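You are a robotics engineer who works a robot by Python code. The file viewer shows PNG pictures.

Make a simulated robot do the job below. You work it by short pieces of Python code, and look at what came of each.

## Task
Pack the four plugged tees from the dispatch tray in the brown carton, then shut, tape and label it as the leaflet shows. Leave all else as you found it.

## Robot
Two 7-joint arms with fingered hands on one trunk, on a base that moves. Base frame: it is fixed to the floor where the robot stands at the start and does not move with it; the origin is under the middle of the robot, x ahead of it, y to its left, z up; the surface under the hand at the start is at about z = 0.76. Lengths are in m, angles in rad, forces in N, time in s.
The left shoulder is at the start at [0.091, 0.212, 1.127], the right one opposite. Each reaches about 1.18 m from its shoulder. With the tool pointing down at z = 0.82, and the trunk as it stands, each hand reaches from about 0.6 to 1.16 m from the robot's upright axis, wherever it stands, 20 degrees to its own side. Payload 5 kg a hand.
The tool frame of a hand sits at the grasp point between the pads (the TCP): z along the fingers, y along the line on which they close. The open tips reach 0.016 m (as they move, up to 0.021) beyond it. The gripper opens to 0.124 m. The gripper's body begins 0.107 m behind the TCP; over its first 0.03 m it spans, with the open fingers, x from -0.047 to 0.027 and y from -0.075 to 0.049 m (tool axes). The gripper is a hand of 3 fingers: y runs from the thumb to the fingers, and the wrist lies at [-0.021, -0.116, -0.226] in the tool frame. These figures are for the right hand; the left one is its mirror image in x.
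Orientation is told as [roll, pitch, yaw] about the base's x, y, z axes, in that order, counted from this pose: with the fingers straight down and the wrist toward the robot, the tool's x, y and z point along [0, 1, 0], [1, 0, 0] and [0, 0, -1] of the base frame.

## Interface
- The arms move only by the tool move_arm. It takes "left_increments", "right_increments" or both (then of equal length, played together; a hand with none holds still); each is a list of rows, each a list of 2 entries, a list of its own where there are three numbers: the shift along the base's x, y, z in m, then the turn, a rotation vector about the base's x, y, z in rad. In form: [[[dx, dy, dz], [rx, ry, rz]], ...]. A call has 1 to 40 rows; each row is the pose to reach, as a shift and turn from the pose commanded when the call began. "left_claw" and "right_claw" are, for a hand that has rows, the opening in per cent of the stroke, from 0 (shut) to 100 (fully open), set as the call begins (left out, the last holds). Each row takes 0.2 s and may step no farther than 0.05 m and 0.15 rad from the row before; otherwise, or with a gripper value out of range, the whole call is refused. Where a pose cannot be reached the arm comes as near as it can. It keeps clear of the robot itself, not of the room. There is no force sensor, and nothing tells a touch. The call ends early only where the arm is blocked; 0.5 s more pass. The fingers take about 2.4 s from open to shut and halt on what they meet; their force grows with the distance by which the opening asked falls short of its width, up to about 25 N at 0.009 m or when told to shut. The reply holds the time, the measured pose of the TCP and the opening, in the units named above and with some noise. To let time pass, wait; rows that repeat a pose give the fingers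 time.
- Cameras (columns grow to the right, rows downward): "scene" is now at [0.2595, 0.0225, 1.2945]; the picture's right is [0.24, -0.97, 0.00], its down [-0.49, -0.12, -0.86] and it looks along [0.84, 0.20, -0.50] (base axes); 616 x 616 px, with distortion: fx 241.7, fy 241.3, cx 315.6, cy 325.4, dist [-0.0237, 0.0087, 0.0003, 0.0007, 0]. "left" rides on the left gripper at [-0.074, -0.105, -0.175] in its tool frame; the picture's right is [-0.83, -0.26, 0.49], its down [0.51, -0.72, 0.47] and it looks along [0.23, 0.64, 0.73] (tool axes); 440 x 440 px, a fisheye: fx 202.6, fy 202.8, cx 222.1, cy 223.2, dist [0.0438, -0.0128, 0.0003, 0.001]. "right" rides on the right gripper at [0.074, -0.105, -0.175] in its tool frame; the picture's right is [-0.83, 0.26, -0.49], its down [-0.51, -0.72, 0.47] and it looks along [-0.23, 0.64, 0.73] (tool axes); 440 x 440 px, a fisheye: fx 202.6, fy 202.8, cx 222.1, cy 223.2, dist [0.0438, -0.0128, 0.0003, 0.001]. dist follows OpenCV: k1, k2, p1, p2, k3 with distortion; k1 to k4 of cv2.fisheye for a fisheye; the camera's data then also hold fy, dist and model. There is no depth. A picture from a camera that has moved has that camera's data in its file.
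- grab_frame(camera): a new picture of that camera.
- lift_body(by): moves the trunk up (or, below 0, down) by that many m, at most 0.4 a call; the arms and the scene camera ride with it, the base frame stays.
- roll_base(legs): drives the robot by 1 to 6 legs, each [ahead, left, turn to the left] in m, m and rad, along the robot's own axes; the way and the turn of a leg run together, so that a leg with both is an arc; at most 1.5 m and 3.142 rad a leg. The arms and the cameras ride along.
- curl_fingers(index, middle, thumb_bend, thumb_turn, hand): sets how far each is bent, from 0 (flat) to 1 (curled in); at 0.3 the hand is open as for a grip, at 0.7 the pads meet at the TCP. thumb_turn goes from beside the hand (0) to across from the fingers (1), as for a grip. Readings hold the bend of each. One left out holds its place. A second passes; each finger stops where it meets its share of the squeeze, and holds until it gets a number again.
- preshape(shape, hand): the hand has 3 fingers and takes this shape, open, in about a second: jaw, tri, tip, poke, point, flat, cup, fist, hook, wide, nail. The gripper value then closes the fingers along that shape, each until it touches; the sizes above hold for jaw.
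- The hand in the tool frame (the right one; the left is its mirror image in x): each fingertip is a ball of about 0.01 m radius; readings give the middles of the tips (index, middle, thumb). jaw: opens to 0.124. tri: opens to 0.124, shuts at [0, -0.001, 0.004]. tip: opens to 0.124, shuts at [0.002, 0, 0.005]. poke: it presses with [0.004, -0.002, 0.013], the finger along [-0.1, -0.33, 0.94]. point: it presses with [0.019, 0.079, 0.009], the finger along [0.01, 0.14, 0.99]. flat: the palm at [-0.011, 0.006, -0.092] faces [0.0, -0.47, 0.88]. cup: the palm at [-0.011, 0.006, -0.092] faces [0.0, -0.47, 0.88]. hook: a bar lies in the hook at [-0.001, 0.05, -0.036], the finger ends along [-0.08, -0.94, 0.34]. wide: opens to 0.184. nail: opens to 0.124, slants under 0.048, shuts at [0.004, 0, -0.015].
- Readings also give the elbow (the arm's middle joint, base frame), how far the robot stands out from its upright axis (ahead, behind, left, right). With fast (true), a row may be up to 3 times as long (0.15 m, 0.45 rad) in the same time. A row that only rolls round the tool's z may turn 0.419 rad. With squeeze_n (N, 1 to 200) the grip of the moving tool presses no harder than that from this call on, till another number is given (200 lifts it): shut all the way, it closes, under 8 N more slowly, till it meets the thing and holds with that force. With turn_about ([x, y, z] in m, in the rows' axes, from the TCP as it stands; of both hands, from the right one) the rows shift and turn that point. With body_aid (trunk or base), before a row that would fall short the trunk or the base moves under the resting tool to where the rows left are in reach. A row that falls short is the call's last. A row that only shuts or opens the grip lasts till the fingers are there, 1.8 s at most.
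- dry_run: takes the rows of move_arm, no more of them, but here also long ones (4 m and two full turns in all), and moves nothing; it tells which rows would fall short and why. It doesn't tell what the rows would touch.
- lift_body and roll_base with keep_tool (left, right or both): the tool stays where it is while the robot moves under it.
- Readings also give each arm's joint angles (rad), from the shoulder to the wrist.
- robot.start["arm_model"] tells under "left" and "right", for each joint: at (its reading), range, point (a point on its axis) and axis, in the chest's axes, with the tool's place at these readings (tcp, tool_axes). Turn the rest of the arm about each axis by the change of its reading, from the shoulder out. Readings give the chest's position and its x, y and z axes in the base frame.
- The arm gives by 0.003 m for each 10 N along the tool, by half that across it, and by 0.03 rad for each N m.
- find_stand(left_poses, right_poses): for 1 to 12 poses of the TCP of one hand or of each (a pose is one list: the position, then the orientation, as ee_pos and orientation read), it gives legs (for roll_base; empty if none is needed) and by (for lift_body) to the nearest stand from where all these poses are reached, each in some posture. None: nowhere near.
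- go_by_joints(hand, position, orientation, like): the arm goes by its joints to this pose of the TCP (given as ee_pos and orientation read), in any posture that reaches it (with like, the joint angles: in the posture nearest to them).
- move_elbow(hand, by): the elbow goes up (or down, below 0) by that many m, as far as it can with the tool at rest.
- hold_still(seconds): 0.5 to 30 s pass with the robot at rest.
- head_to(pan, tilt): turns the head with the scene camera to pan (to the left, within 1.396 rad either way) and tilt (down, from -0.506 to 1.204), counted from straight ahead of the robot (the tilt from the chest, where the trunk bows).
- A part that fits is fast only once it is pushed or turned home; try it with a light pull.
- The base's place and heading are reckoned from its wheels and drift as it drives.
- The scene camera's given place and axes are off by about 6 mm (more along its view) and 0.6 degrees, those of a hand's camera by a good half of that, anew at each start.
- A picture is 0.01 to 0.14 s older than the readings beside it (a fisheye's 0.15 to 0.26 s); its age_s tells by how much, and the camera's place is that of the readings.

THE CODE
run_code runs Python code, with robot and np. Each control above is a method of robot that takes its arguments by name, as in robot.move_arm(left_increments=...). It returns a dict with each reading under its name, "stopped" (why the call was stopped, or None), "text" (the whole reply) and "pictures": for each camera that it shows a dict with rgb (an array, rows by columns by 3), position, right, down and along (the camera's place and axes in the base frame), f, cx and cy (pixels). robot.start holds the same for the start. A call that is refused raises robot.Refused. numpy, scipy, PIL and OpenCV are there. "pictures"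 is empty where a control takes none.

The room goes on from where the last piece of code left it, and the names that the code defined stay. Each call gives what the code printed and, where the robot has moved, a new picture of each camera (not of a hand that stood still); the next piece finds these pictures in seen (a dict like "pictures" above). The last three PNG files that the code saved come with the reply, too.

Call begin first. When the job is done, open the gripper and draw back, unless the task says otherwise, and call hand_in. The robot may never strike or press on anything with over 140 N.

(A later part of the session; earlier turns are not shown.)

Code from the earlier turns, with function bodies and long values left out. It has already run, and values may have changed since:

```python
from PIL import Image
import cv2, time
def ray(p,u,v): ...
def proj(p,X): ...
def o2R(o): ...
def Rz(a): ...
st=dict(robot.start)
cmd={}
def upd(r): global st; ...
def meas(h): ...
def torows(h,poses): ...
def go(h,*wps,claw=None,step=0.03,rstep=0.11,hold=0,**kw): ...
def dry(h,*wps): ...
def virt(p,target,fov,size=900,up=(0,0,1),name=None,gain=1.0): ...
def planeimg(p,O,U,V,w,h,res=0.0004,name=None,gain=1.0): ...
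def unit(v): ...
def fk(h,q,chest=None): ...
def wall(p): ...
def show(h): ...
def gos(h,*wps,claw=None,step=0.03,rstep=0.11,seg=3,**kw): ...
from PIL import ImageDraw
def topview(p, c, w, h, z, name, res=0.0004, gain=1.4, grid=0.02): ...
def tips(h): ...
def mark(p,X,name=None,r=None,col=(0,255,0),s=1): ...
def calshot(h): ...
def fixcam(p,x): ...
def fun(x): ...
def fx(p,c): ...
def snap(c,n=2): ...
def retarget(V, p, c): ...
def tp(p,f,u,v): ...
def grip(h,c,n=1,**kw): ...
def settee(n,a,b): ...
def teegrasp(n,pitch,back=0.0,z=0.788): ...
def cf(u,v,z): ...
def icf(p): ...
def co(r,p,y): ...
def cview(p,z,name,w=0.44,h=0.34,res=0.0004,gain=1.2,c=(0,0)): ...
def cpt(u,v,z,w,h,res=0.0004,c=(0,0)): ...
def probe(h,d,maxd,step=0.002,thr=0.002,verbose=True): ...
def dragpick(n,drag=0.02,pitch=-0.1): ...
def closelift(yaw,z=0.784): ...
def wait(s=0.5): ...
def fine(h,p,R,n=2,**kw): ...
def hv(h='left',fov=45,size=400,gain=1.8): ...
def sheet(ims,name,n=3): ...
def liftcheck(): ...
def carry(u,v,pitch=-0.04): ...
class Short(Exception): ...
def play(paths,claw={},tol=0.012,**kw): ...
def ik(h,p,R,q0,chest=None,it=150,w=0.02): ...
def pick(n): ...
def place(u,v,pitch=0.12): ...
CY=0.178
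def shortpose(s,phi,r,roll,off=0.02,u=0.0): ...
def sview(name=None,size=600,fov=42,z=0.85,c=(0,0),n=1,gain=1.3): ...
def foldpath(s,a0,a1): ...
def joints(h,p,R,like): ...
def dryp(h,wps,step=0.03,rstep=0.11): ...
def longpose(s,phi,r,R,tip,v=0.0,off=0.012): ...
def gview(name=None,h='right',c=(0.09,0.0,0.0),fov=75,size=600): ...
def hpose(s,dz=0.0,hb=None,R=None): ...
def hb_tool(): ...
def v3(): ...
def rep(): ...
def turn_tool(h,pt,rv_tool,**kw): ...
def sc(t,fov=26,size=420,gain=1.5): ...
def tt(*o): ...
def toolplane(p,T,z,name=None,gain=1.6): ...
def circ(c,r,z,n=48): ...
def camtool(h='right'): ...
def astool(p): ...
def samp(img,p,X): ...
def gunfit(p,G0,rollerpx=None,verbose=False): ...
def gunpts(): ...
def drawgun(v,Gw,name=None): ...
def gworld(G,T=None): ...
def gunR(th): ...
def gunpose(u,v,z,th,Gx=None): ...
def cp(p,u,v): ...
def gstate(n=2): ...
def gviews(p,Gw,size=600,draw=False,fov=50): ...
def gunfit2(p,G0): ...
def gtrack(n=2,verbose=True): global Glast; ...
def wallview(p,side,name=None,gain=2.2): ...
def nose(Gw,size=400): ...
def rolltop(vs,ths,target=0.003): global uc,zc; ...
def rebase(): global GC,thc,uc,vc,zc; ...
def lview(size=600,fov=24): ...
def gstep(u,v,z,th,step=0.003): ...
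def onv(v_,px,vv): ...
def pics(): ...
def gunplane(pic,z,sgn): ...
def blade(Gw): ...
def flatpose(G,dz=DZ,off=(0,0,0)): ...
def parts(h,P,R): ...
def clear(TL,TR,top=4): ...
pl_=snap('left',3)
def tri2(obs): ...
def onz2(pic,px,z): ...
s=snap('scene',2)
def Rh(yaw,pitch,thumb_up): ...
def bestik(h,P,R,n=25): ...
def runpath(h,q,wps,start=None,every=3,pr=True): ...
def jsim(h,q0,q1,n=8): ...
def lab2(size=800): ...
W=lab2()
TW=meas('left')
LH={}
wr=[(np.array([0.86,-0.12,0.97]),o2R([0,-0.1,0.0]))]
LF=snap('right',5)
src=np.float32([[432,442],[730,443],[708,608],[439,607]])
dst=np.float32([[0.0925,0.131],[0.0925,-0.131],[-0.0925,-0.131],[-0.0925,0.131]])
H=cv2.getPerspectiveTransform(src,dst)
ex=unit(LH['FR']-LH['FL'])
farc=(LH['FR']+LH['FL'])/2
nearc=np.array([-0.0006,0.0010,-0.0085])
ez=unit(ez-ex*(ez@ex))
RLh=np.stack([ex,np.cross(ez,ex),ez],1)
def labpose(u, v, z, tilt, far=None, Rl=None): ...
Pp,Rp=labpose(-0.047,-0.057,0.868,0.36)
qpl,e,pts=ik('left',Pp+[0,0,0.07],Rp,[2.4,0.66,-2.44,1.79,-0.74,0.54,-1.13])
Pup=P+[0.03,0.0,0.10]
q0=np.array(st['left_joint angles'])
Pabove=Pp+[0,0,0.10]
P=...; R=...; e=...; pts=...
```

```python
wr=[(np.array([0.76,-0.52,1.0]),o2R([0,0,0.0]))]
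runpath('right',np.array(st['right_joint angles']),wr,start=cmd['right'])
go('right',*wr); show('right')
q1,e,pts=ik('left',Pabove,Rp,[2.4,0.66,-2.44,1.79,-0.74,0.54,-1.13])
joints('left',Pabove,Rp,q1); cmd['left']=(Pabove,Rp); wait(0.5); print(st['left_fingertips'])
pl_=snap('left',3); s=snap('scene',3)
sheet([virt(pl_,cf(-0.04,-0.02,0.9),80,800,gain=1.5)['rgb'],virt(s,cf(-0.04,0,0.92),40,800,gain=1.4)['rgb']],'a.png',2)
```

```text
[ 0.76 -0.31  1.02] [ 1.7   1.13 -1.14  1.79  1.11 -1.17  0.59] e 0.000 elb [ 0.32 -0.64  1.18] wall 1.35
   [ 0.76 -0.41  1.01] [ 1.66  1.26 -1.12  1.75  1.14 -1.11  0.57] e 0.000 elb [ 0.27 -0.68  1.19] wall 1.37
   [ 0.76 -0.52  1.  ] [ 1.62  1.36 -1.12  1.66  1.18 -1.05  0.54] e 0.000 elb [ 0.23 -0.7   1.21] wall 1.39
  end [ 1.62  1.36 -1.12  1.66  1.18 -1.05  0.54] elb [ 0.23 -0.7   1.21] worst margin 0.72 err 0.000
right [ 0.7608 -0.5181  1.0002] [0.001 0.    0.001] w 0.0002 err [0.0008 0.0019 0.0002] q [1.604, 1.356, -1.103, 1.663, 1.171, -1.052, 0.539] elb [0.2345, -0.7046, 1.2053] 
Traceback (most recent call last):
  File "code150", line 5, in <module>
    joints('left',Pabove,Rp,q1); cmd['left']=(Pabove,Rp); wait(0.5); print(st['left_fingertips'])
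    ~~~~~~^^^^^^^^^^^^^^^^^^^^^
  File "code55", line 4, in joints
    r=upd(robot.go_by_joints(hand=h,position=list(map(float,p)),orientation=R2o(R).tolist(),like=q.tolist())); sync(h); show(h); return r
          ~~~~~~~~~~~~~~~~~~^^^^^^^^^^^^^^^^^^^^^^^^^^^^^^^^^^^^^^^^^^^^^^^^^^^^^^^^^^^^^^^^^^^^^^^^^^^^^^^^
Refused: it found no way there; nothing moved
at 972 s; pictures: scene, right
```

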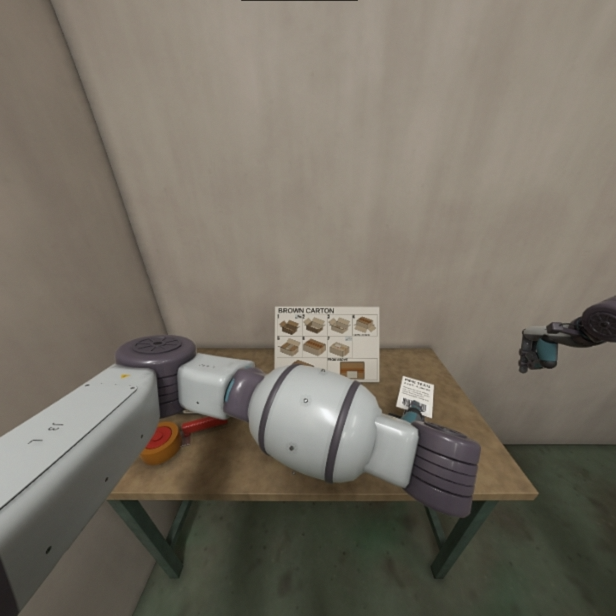

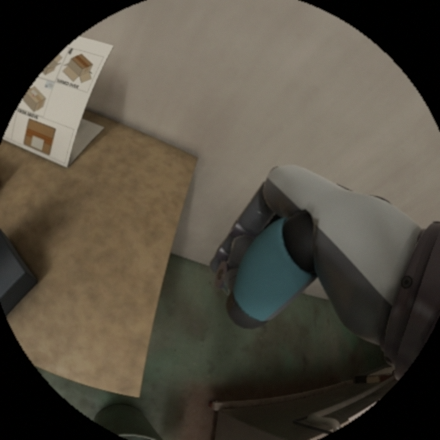

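```python
q0=np.array(st['left_joint angles'])
for t in (0.45,0.85,1.0):
    q=q0+(q1-q0)*t; P,R,pts,ax=fk('left',q); print(t,q.round(2))
    if t==1.0: P,R=Pabove,Rp
    joints('left',P,R,q)
cmd['left']=(Pabove,Rp); wait(0.5); print(st['left_fingertips'])
pl_=snap('left',3); s=snap('scene',3)
sheet([virt(pl_,cf(-0.04,-0.02,0.9),80,800,gain=1.5)['rgb'],virt(s,cf(-0.04,0,0.92),40,800,gain=1.4)['rgb']],'a.png',2)
```

```text
0.45 [ 2.19  0.4  -2.03  2.01 -0.06 -0.53 -1.29]
left [ 0.6488 -0.1871  1.0751] [ 3.014  1.272 -0.95 ] w 0.0001 err [0. 0. 0.] q [2.169, 0.403, -2.011, 2.009, -0.04, -0.529, -1.326] elb [0.3639, 0.3781, 1.2985] wall 0.347 0.753
0.85 [ 2.49  0.58 -2.33  1.89 -0.55  0.37 -1.05]
left [ 0.623  -0.0212  1.0329] [-0.176  1.413  1.658] w 0.0001 err [0. 0. 0.] q [2.482, 0.588, -2.311, 1.888, -0.579, 0.38, -1.018] elb [0.283, 0.4499, 1.4065] wall 0.261 0.582
1.0 [ 2.6   0.65 -2.44  1.85 -0.73  0.71 -0.96]
left [0.5979 0.1036 1.0063] [0.096 1.111 1.877] w 0.0001 err [0. 0. 0.] q [2.52, 0.724, -2.302, 1.85, -0.888, 0.782, -0.84] elb [0.2368, 0.4976, 1.3996] wall 0.207 0.506
[[-0.0087, 0.0055, 0.0041], [0.0157, 0.0068, 0.0043], [0.0003, -0.0095, 0.0029]]
at 978 s; pictures: scene, left, a.png
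```

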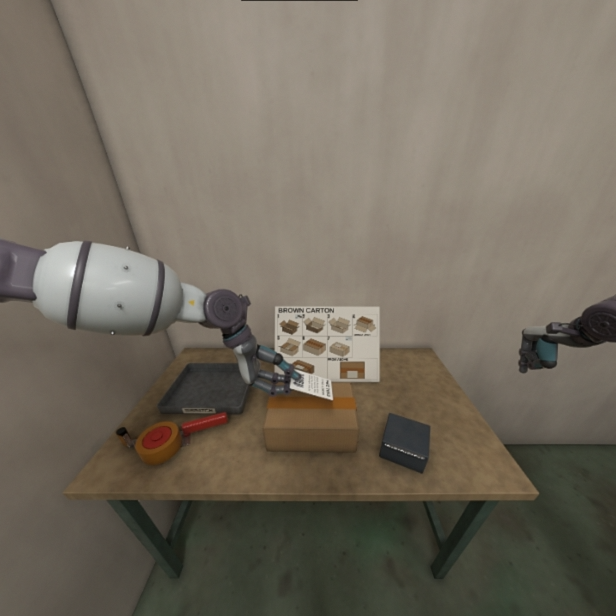

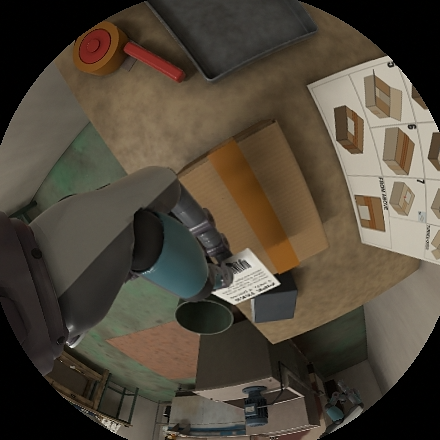

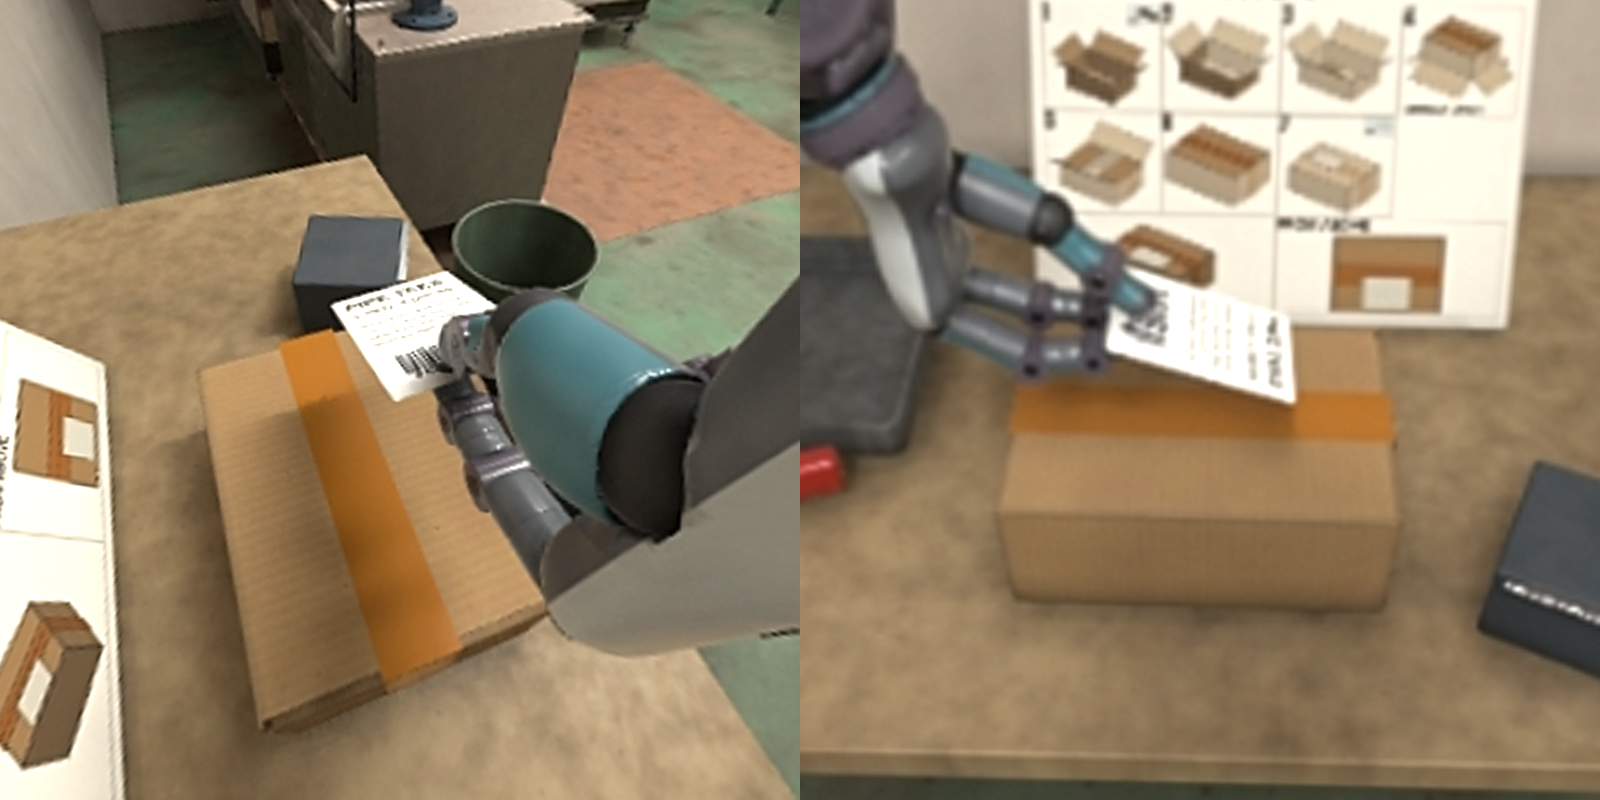

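```python
RPK=o2R([0,0,0.5]); TIP=np.array(st['right_fingertips'][0])
def pokepose(u,v,z,R=None):   # z = lowest point of the fingertip
    R=RPK if R is None else R; return cf(u,v,z+0.010)-R@TIP,R
go('right',(np.array([0.72,-0.3,1.0]),RPK),pokepose(-0.047,-0.11,0.94),step=0.04); wait(0.5); show('right'); print(st['right_fingertips'])
pr_=snap('right',4); pl_=snap('left',4)
sheet([np.array(cview(x,0.866,None,w=0.36,h=0.28,res=0.0004,gain=1.5)) for x in (pr_,pl_)],'a.png',2)
```

```text
right [ 0.6262 -0.0502  0.9523] [ 0.001 -0.004  0.499] w 0.0002 err [-0.     -0.0001 -0.0017] q [1.644, 0.84, -1.246, 2.065, 0.864, -1.285, 0.885] elb [0.4024, -0.5439, 1.1224] 
[[0.0034, 0.002, 0.004], [-0.0121, -0.0043, -0.0571], [0.0087, -0.0035, -0.0503]]
at 982 s; pictures: scene, right, a.png
```

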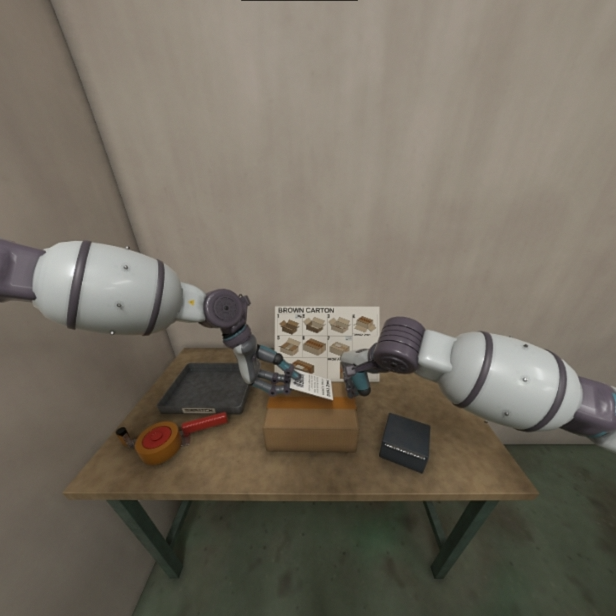

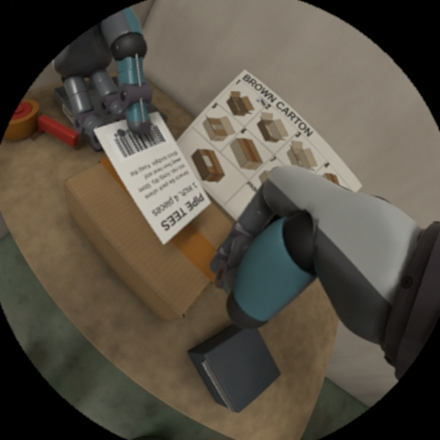

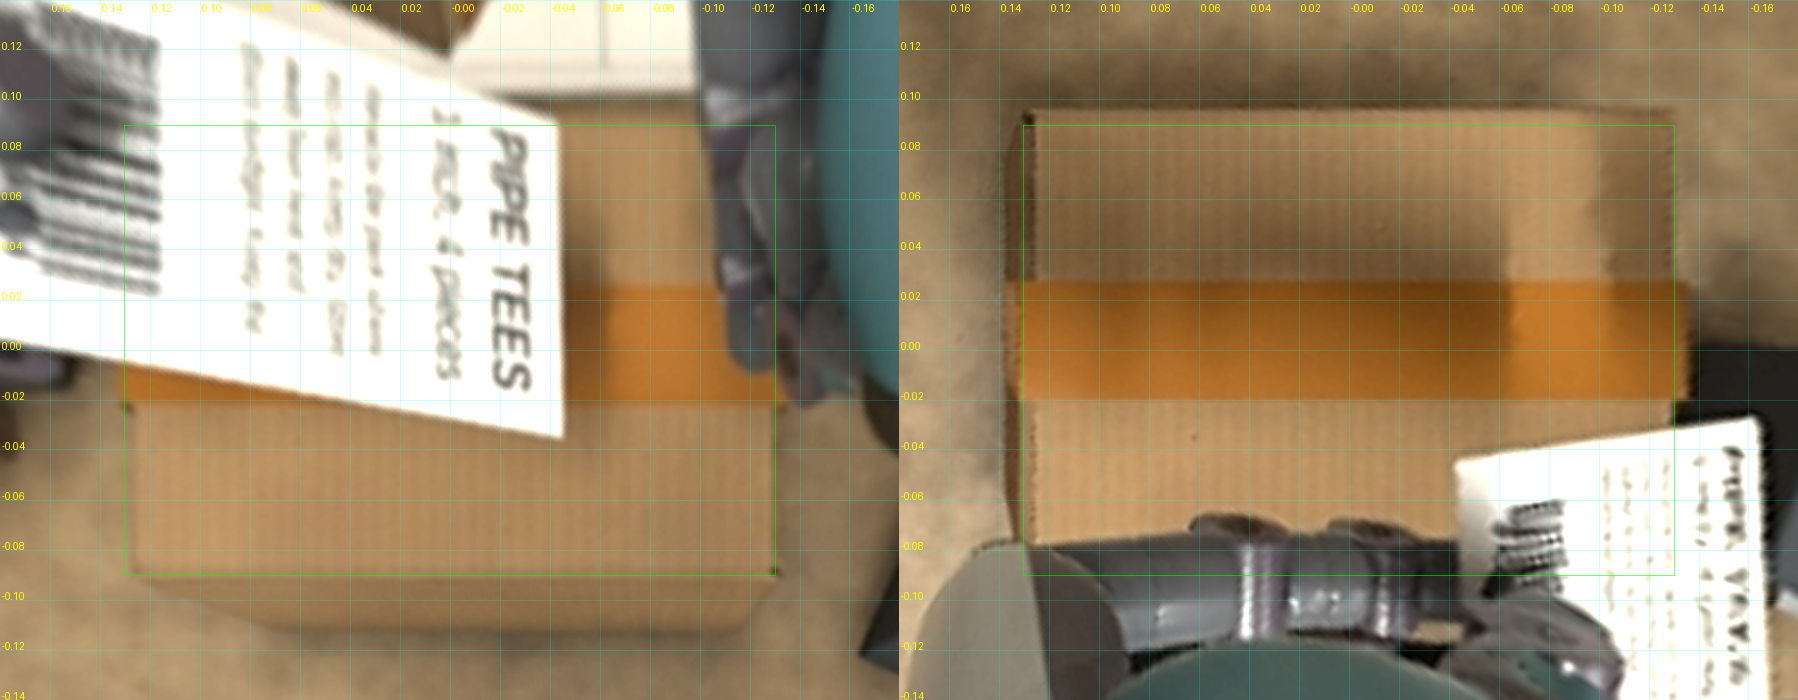

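```python
TIP=np.array(st['right_fingertips'][0])
go('right',pokepose(-0.044,-0.10,0.93),pokepose(-0.044,-0.10,0.873),step=0.015); wait(0.5)
log=[]
for z in np.arange(0.871,0.857,-0.002):
    go('right',pokepose(-0.044,-0.10,z),hold=1); t=tips('right')[0]; log.append((round(z,3),round(t[2]-0.01,4),round(meas('right')[0][2]-cmd['right'][0][2],4),st['right_fingertips'][0]))
    print(log[-1])
    if t[2]-0.01-z>0.0035: break
go('right',pokepose(-0.044,-0.10,0.90),step=0.015)
UT,VT=-0.0437,-0.059
gos('left',labpose(UT,VT,0.88,0.36),step=0.012); fine('left',*labpose(UT,VT,0.88,0.36)); wait(0.5); show('left')
pr_=snap('right',4); pl_=snap('left',4); TW=meas('left')
W=[virt(pr_,cf(UT,-0.02,0.89),55,900,gain=1.3),virt(pl_,cf(UT,-0.02,0.89),45,900,gain=1.3)]
sheet([x['rgb'] for x in W],'a.png',2)
```

```text
(np.float64(0.871), np.float64(0.8718), np.float64(0.0008), [0.0034, 0.002, 0.004])
(np.float64(0.869), np.float64(0.8678), np.float64(-0.0012), [0.0034, 0.002, 0.004])
(np.float64(0.867), np.float64(0.8665), np.float64(-0.0005), [0.0034, 0.002, 0.004])
(np.float64(0.865), np.float64(0.8652), np.float64(0.001), [0.0042, 0.0018, 0.0048])
(np.float64(0.863), np.float64(0.8649), np.float64(0.0027), [0.0042, 0.0018, 0.0048])
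(np.float64(0.861), np.float64(0.865), np.float64(0.0044), [0.0049, 0.0009, 0.0044])
left [0.6003 0.1037 0.9172] [0.097 1.109 1.877] w 0.0001 err [-0.0003 -0.0003  0.0003] q [2.311, 0.742, -2.211, 1.81, -1.059, 0.747, -0.799] elb [0.2567, 0.5052, 1.3217] wall 0.202 0.507
at 995 s; pictures: scene, right, left, a.png
```

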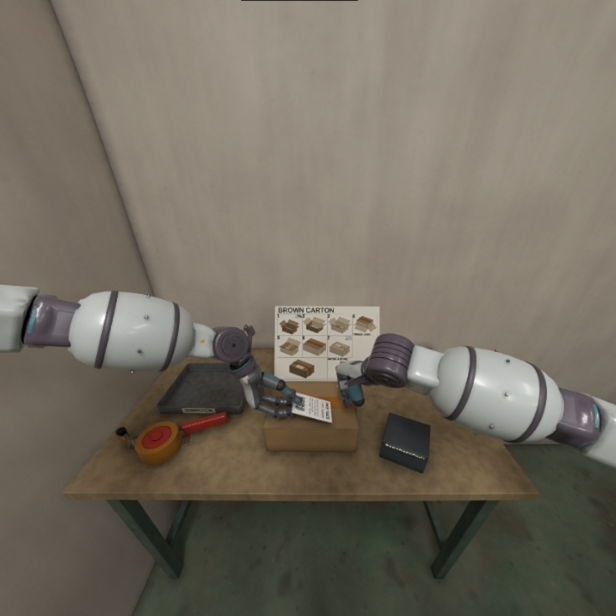

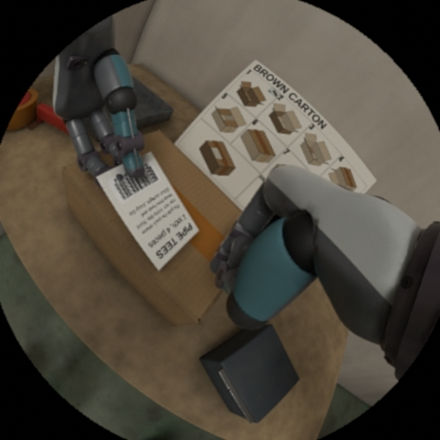

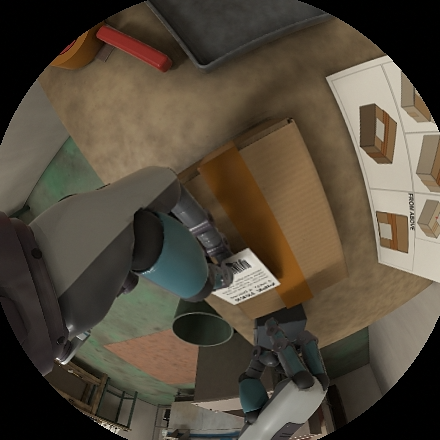

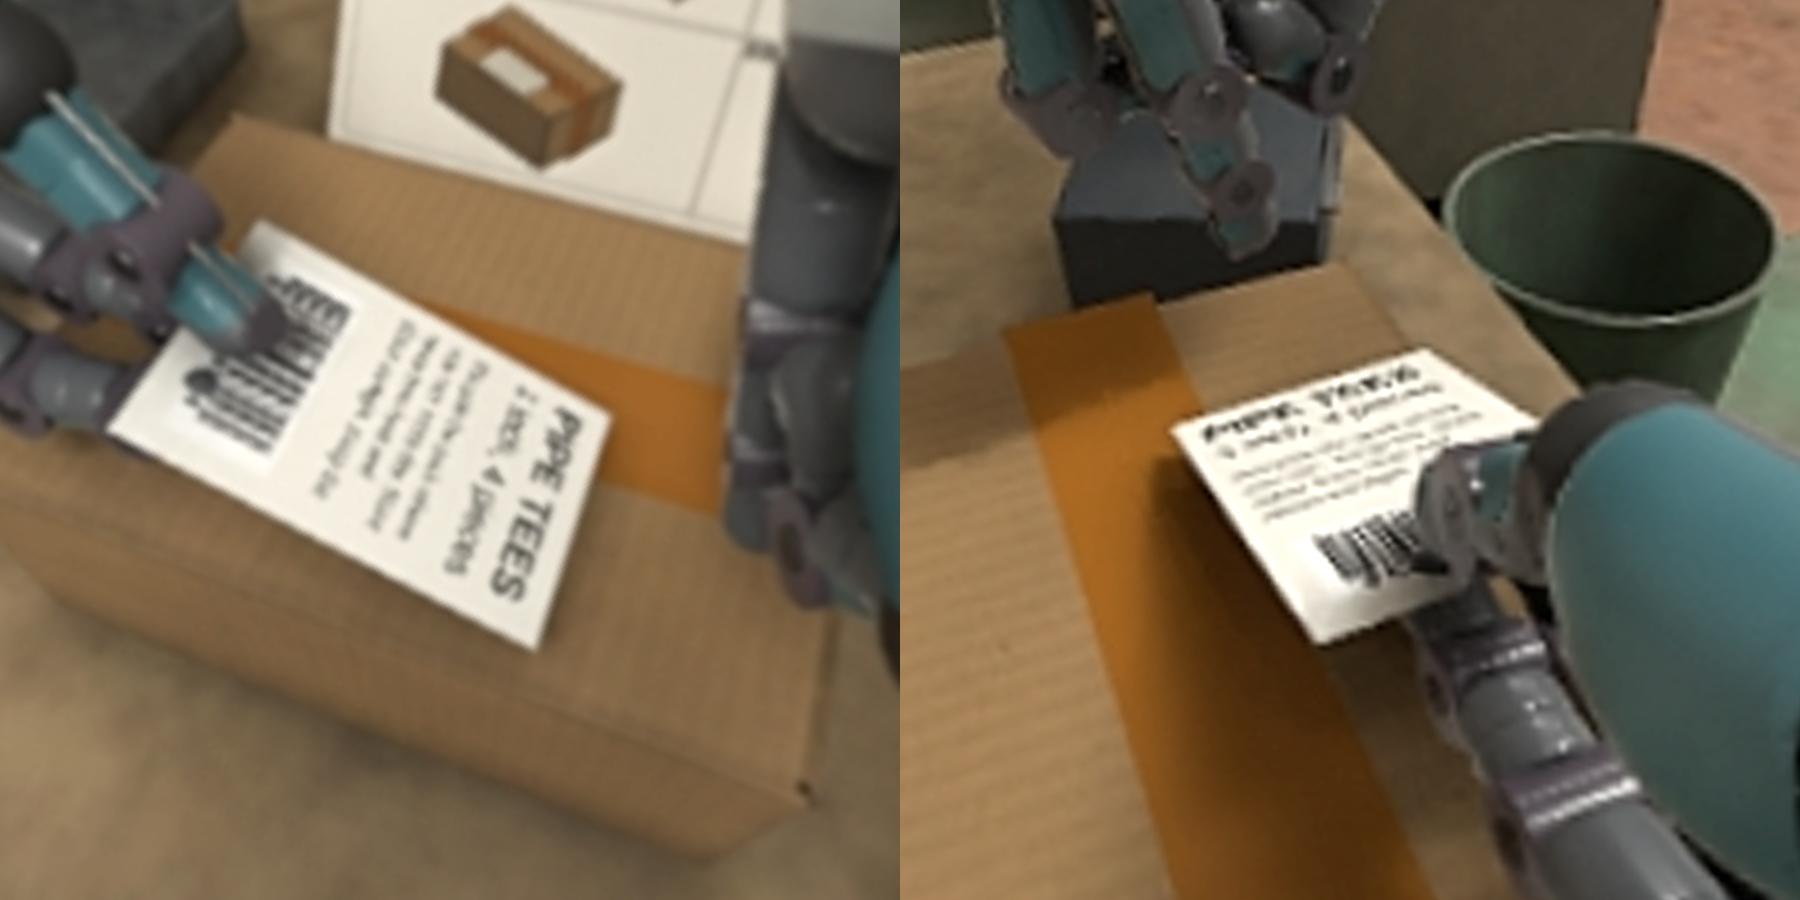

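```python
Q={}
for k,o in {'FL':[(613,415),(271,428)],'FR':[(536,651),(526,347)],'NL':[(261,218),(419,645)]}.items():
    X,e=tri2(list(zip(W,o))); Q[k]=X; print(k,icf(X).round(4),(TW[1].T@(X-TW[0])).round(4),e)
X,e=tri2([(W[0],(803,783)),(W[1],(440,262))]); print('carton near-right',icf(X).round(4),e)
for pic,pxs in ((W[0],[(610,487),(720,513),(470,318),(725,385),(20,515),(400,657),(790,795)]),(W[1],[(255,295),(520,890),(103,328),(280,890),(440,262),(500,340)])):
    print([icf(onz2(pic,px,0.8655))[:2].round(4).tolist() for px in pxs])
```

```text
FL [-0.0071 -0.0575  0.8776] [-0.0366 -0.0108  0.1075] [np.float64(0.0001), np.float64(0.0001)]
FR [-0.0845 -0.0592  0.8794] [ 0.0408 -0.0087  0.1068] [np.float64(0.0006), np.float64(0.0006)]
NL [-0.0086  0.05    0.9196] [-0.0377 -0.0008 -0.0074] [np.float64(0.0002), np.float64(0.0002)]
carton near-right [-0.0864 -0.1303  0.8618] [np.float64(0.0003), np.float64(0.0003)]
[[-0.0238, -0.063], [-0.0207, -0.0952], [0.0236, -0.0011], [0.0264, -0.0872], [-0.0948, 0.0939], [-0.0941, -0.0255], [-0.0918, -0.1265]]
[[-0.0217, -0.1322], [-0.0182, 0.0773], [0.0271, -0.1342], [0.0262, 0.0587], [-0.0843, -0.1258], [-0.0859, -0.0806]]
at 995 s; pictures: none, as the robot has not moved
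```

```python
Pc,Rc_=cmd['left']
h_={k:Rc_.T@(X-Pc) for k,X in Q.items()}
ex=unit(h_['FR']-h_['FL']); ez=unit(h_['FL']-h_['NL']); ey=unit(np.cross(ez,ex)); ex=unit(ex+np.cross(ey,ez)); ez=np.cross(ex,ey)
RLh=np.stack([ex,ey,ez],1); farc=(h_['FR']+h_['FL'])/2; print(RLh.round(3),farc)
go('left',labpose(UT,VT,0.872,0.36),step=0.004,hold=1)
go('left',labpose(UT,VT,0.8655,0.36),step=0.002,hold=2); wait(0.5); show('left'); print(st['left_fingertips'])
def lab3():
    return [virt(snap('right',3),cf(UT,-0.02,0.88),55,900,gain=1.3),virt(snap('left',3),cf(UT,-0.02,0.88),45,900,gain=1.3)]
def ovl(v_,pts):
    I=Image.fromarray(v_['rgb']).copy(); d=ImageDraw.Draw(I,'RGBA'); uv=proj(v_,np.array(pts)); d.line([tuple(x) for x in np.vstack([uv,uv[:1]])],fill=(0,255,0,200)); return np.array(I)
TGT=[cf(UT+a*0.0385,-0.002+b_*0.0573,0.866) for a,b_ in ((1,1),(1,-1),(-1,-1),(-1,1))]
W=lab3(); sheet([ovl(x,TGT) for x in W],'a.png',2)
```

```text
[[ 1.    -0.022  0.005]
 [ 0.023  0.996 -0.085]
 [-0.003  0.085  0.996]] [ 0.0019 -0.0099  0.1073]
left [0.6035 0.1035 0.9027] [0.052 1.123 1.812] w 0.0001 err [-0.0005 -0.0009 -0.    ] q [2.276, 0.742, -2.199, 1.791, -1.07, 0.726, -0.843] elb [0.2618, 0.506, 1.3085] wall 0.202 0.504
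[[-0.0088, 0.0056, 0.0057], [0.0151, 0.0069, 0.0049], [0.0007, -0.0095, 0.0028]]
at 997 s; pictures: scene, left, a.png
```

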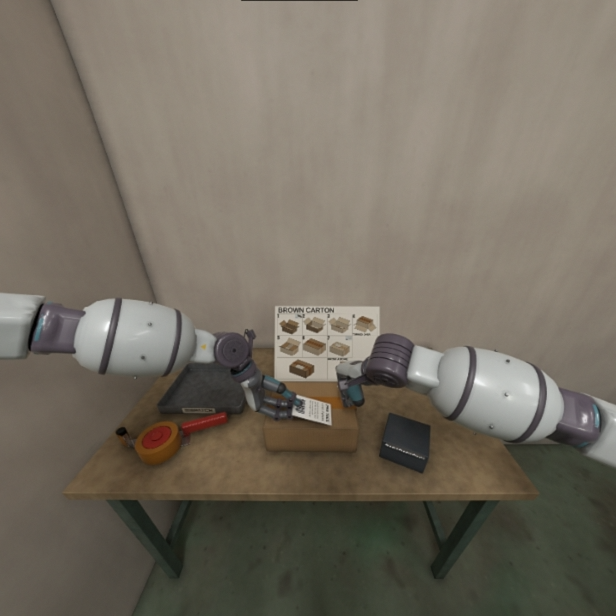

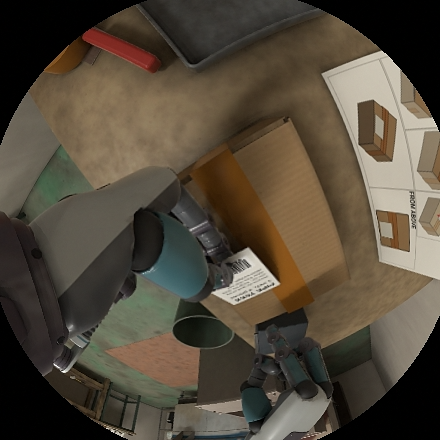

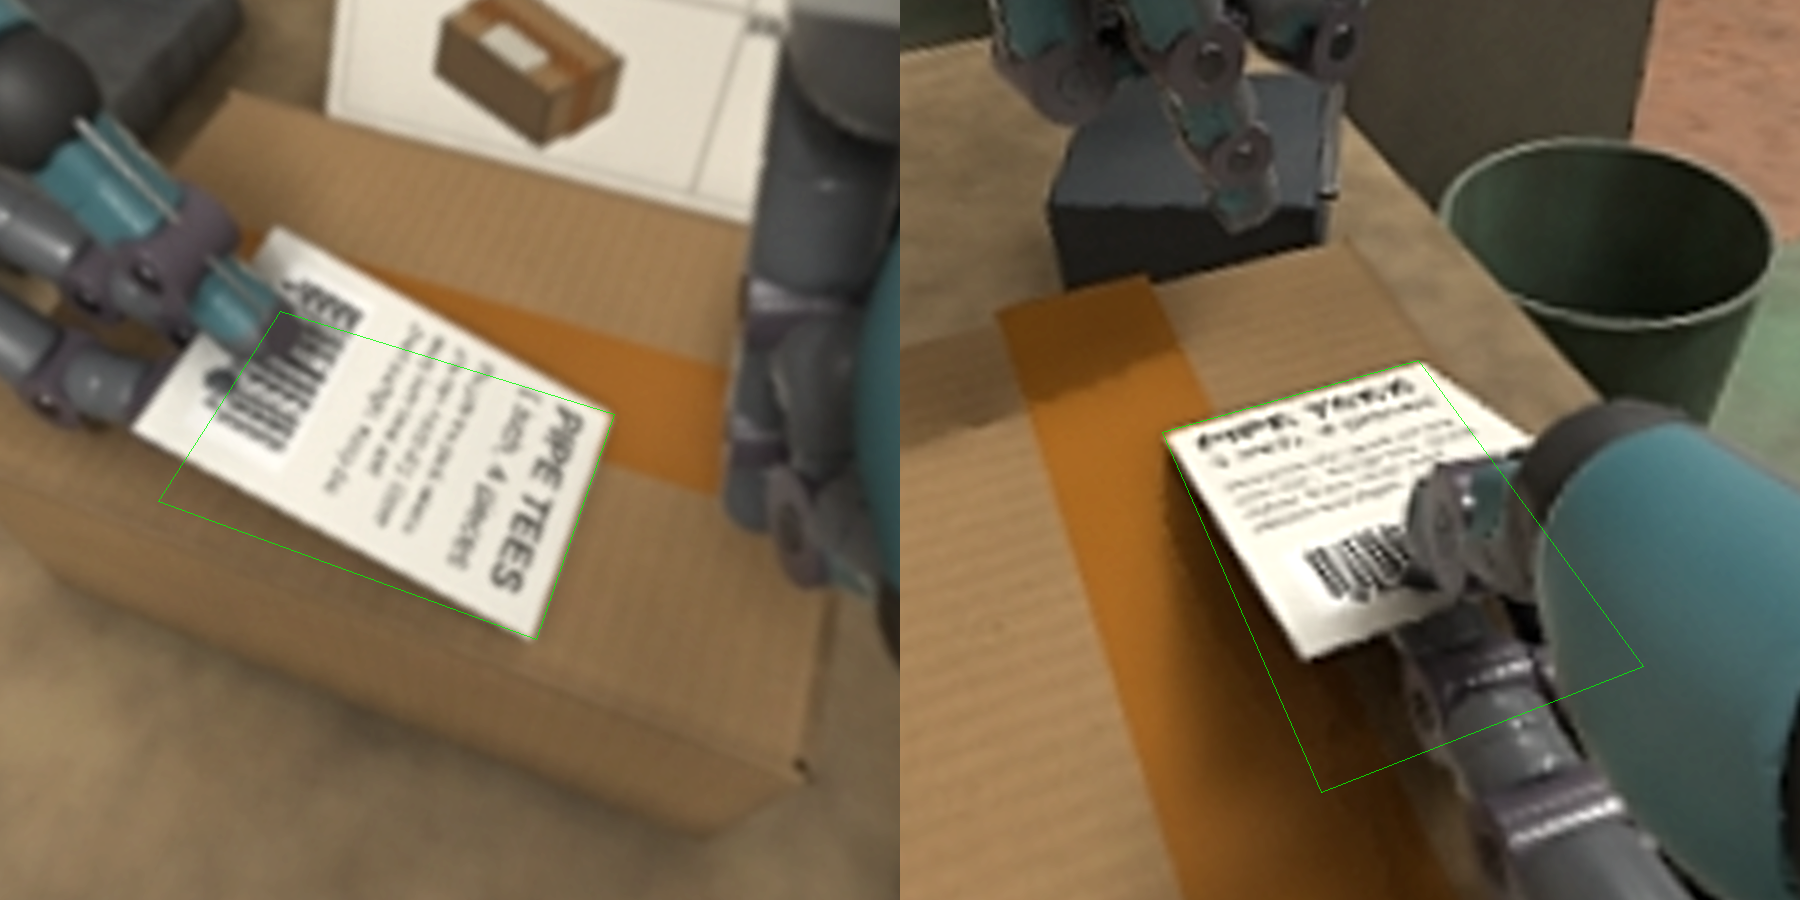

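```python
P,R=cmd['left']; go('left',(P+[0,0,-0.002],R),hold=1)
VP=-0.045
go('right',pokepose(UT,VP,0.90),pokepose(UT,VP,0.880),step=0.012); wait(0.5); print(icf(tips('right')[0]))
for z in np.arange(0.876,0.866,-0.0015):
    go('right',pokepose(UT,VP,z),hold=1); t=tips('right')[0]; print(round(z,4),round(t[2]-0.01,4),round(meas('right')[0][2]-cmd['right'][0][2],4),st['right_fingertips'][0],st['left_fingertips'])
    zp=z
    if t[2]-0.01-z>0.002 and z<0.873: break
W=lab3(); sheet([ovl(x,TGT) for x in W],'a.png',2)
```

```text
[-0.0444 -0.0448  0.8899]
0.876 0.8753 -0.0006 [0.0041, 0.0005, 0.0041] [[-0.0088, 0.0056, 0.0057], [0.0151, 0.0069, 0.0049], [0.0, -0.01, 0.0026]]
0.8745 0.8751 0.0007 [0.0041, 0.0005, 0.0041] [[-0.0088, 0.0056, 0.0057], [0.0151, 0.0069, 0.0049], [0.0, -0.01, 0.0026]]
0.873 0.8734 0.0005 [0.0041, 0.0005, 0.0041] [[-0.0088, 0.0056, 0.0057], [0.0151, 0.0069, 0.0049], [0.0, -0.01, 0.0026]]
0.8715 0.8732 0.0018 [0.0041, 0.0005, 0.0041] [[-0.0088, 0.0056, 0.0057], [0.0151, 0.0069, 0.0049], [-0.0002, -0.0089, 0.0034]]
0.87 0.8731 0.0032 [0.0041, 0.0005, 0.0041] [[-0.0088, 0.0056, 0.0057], [0.0147, 0.0079, 0.0055], [-0.0002, -0.0089, 0.0034]]
at 1003 s; pictures: scene, right, a.png
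```

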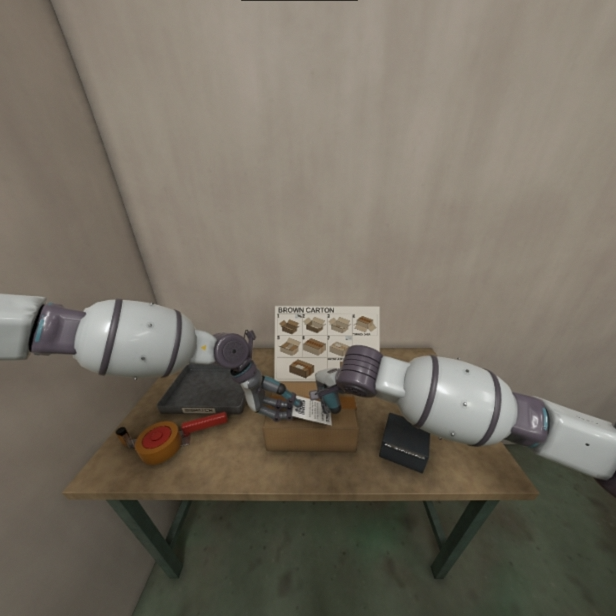

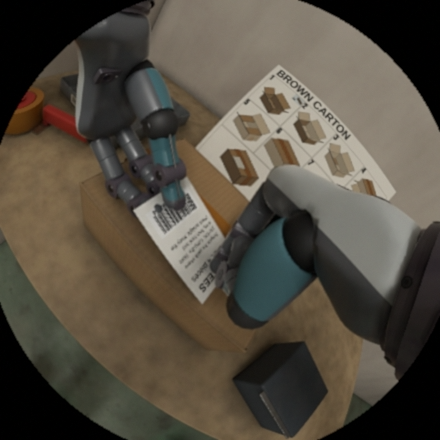

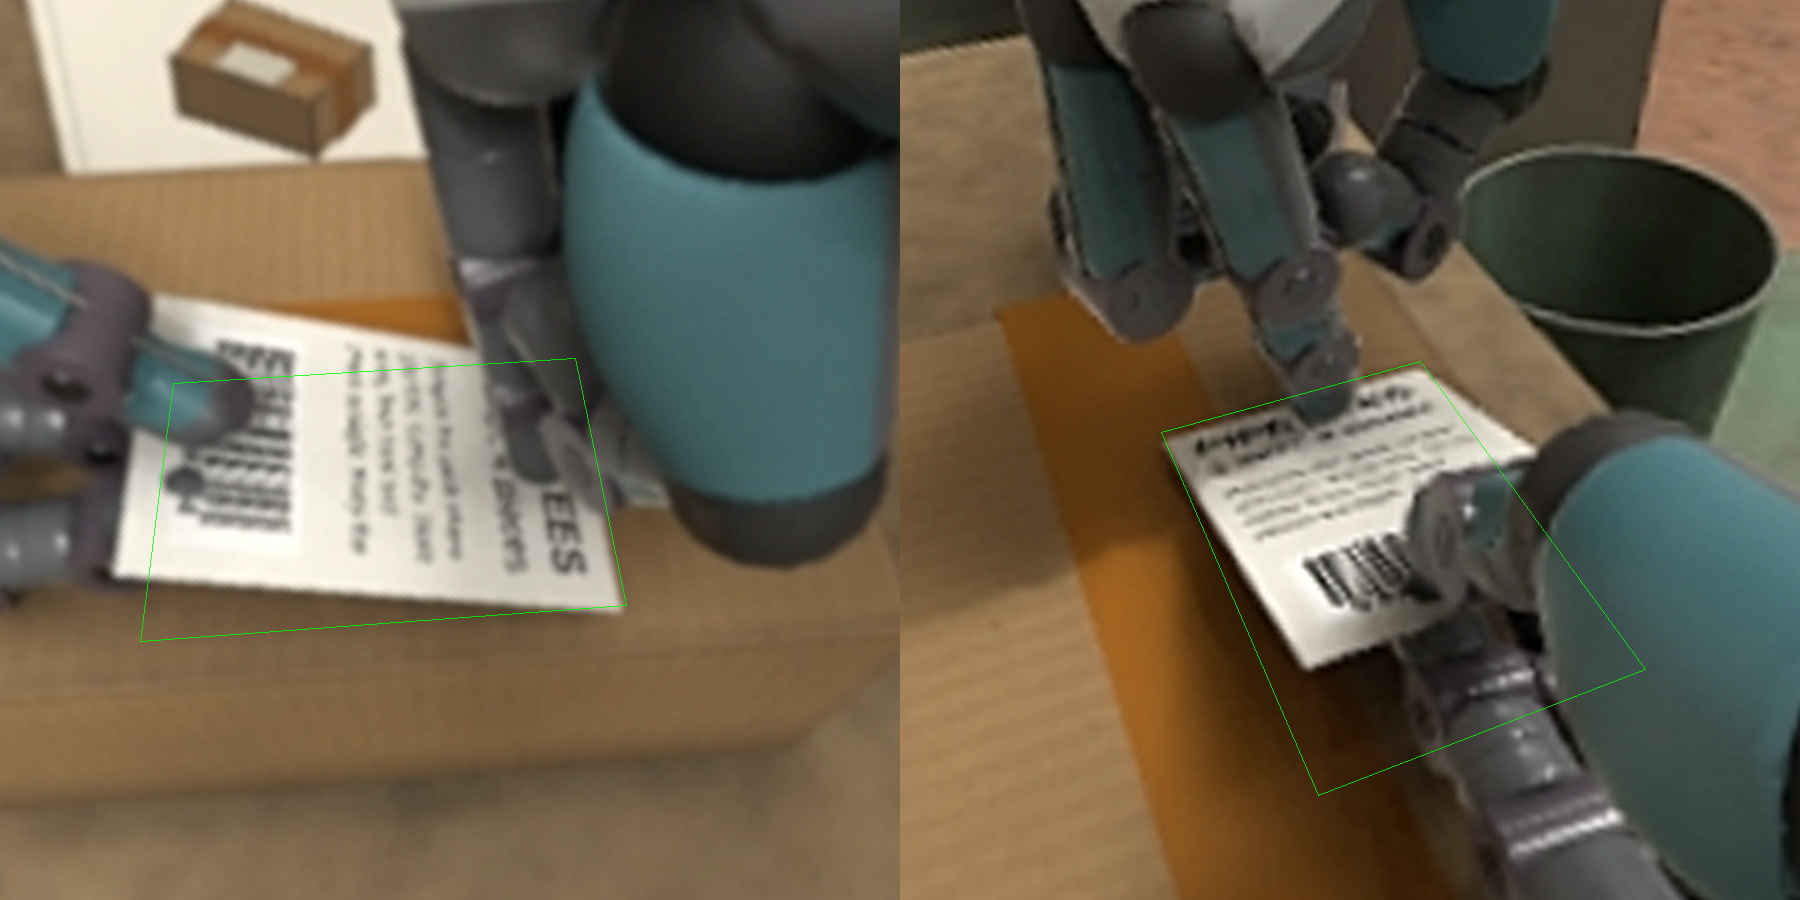

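```python
PL,RLc=cmd['left']; vdir=Rz(CY)@[0,1,0]
play({'left':[(PL,RLc)]*5,'right':[pokepose(UT,VP,z) for z in (0.87,0.87,0.8695,0.869,0.869)]},{'left':8}); wait(0.8)
print(st['left_fingertips'],st['left_grip_width'],icf(tips('right')[0])); show('left')
Wa=lab3()
n=10
play({'left':[(PL+vdir*0.003*(i+1)+[0,0,0.0002*i],RLc) for i in range(n)],'right':[pokepose(UT,VP,z) for z in np.linspace(0.869,0.864,n)]})
wait(0.5); print(st['left_fingertips'],icf(tips('right')[0])); show('left'); show('right')
W=lab3(); sheet([ovl(x,TGT) for x in Wa],'a.png',2); sheet([ovl(x,TGT) for x in W],'b.png',2)
```

```text
[[-0.0089, 0.0118, 0.0045], [0.0155, 0.0127, 0.0049], [0.0005, -0.0143, 0.0031]] 0.0077 [-0.0448 -0.0431  0.8845]
left [0.6034 0.1033 0.903 ] [0.055 1.116 1.818] w 0.0077 err [-0.0006 -0.0011  0.0023] q [2.281, 0.737, -2.203, 1.791, -1.073, 0.731, -0.833] elb [0.2595, 0.5062, 1.3142] wall 0.204 0.507
[[-0.0089, 0.0118, 0.0045], [0.0155, 0.0127, 0.0049], [0.0005, -0.0143, 0.0031]] [-0.0448 -0.0453  0.8757]
left [0.5992 0.1345 0.9059] [0.051 1.12  1.811] w 0.0066 err [0.0005 0.0006 0.0034] q [2.276, 0.794, -2.194, 1.791, -1.07, 0.761, -0.887] elb [0.2404, 0.5215, 1.307] wall 0.183 0.476
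right [0.6184 0.0136 0.8803] [ 0.002 -0.003  0.498] w 0.0002 err [ 0.0004 -0.0009  0.0023] q [1.571, 0.702, -1.311, 1.993, 0.703, -1.269, 0.967] elb [0.4218, -0.4872, 1.0778]
at 1009 s; pictures: scene, right, left, a.png, b.png
```

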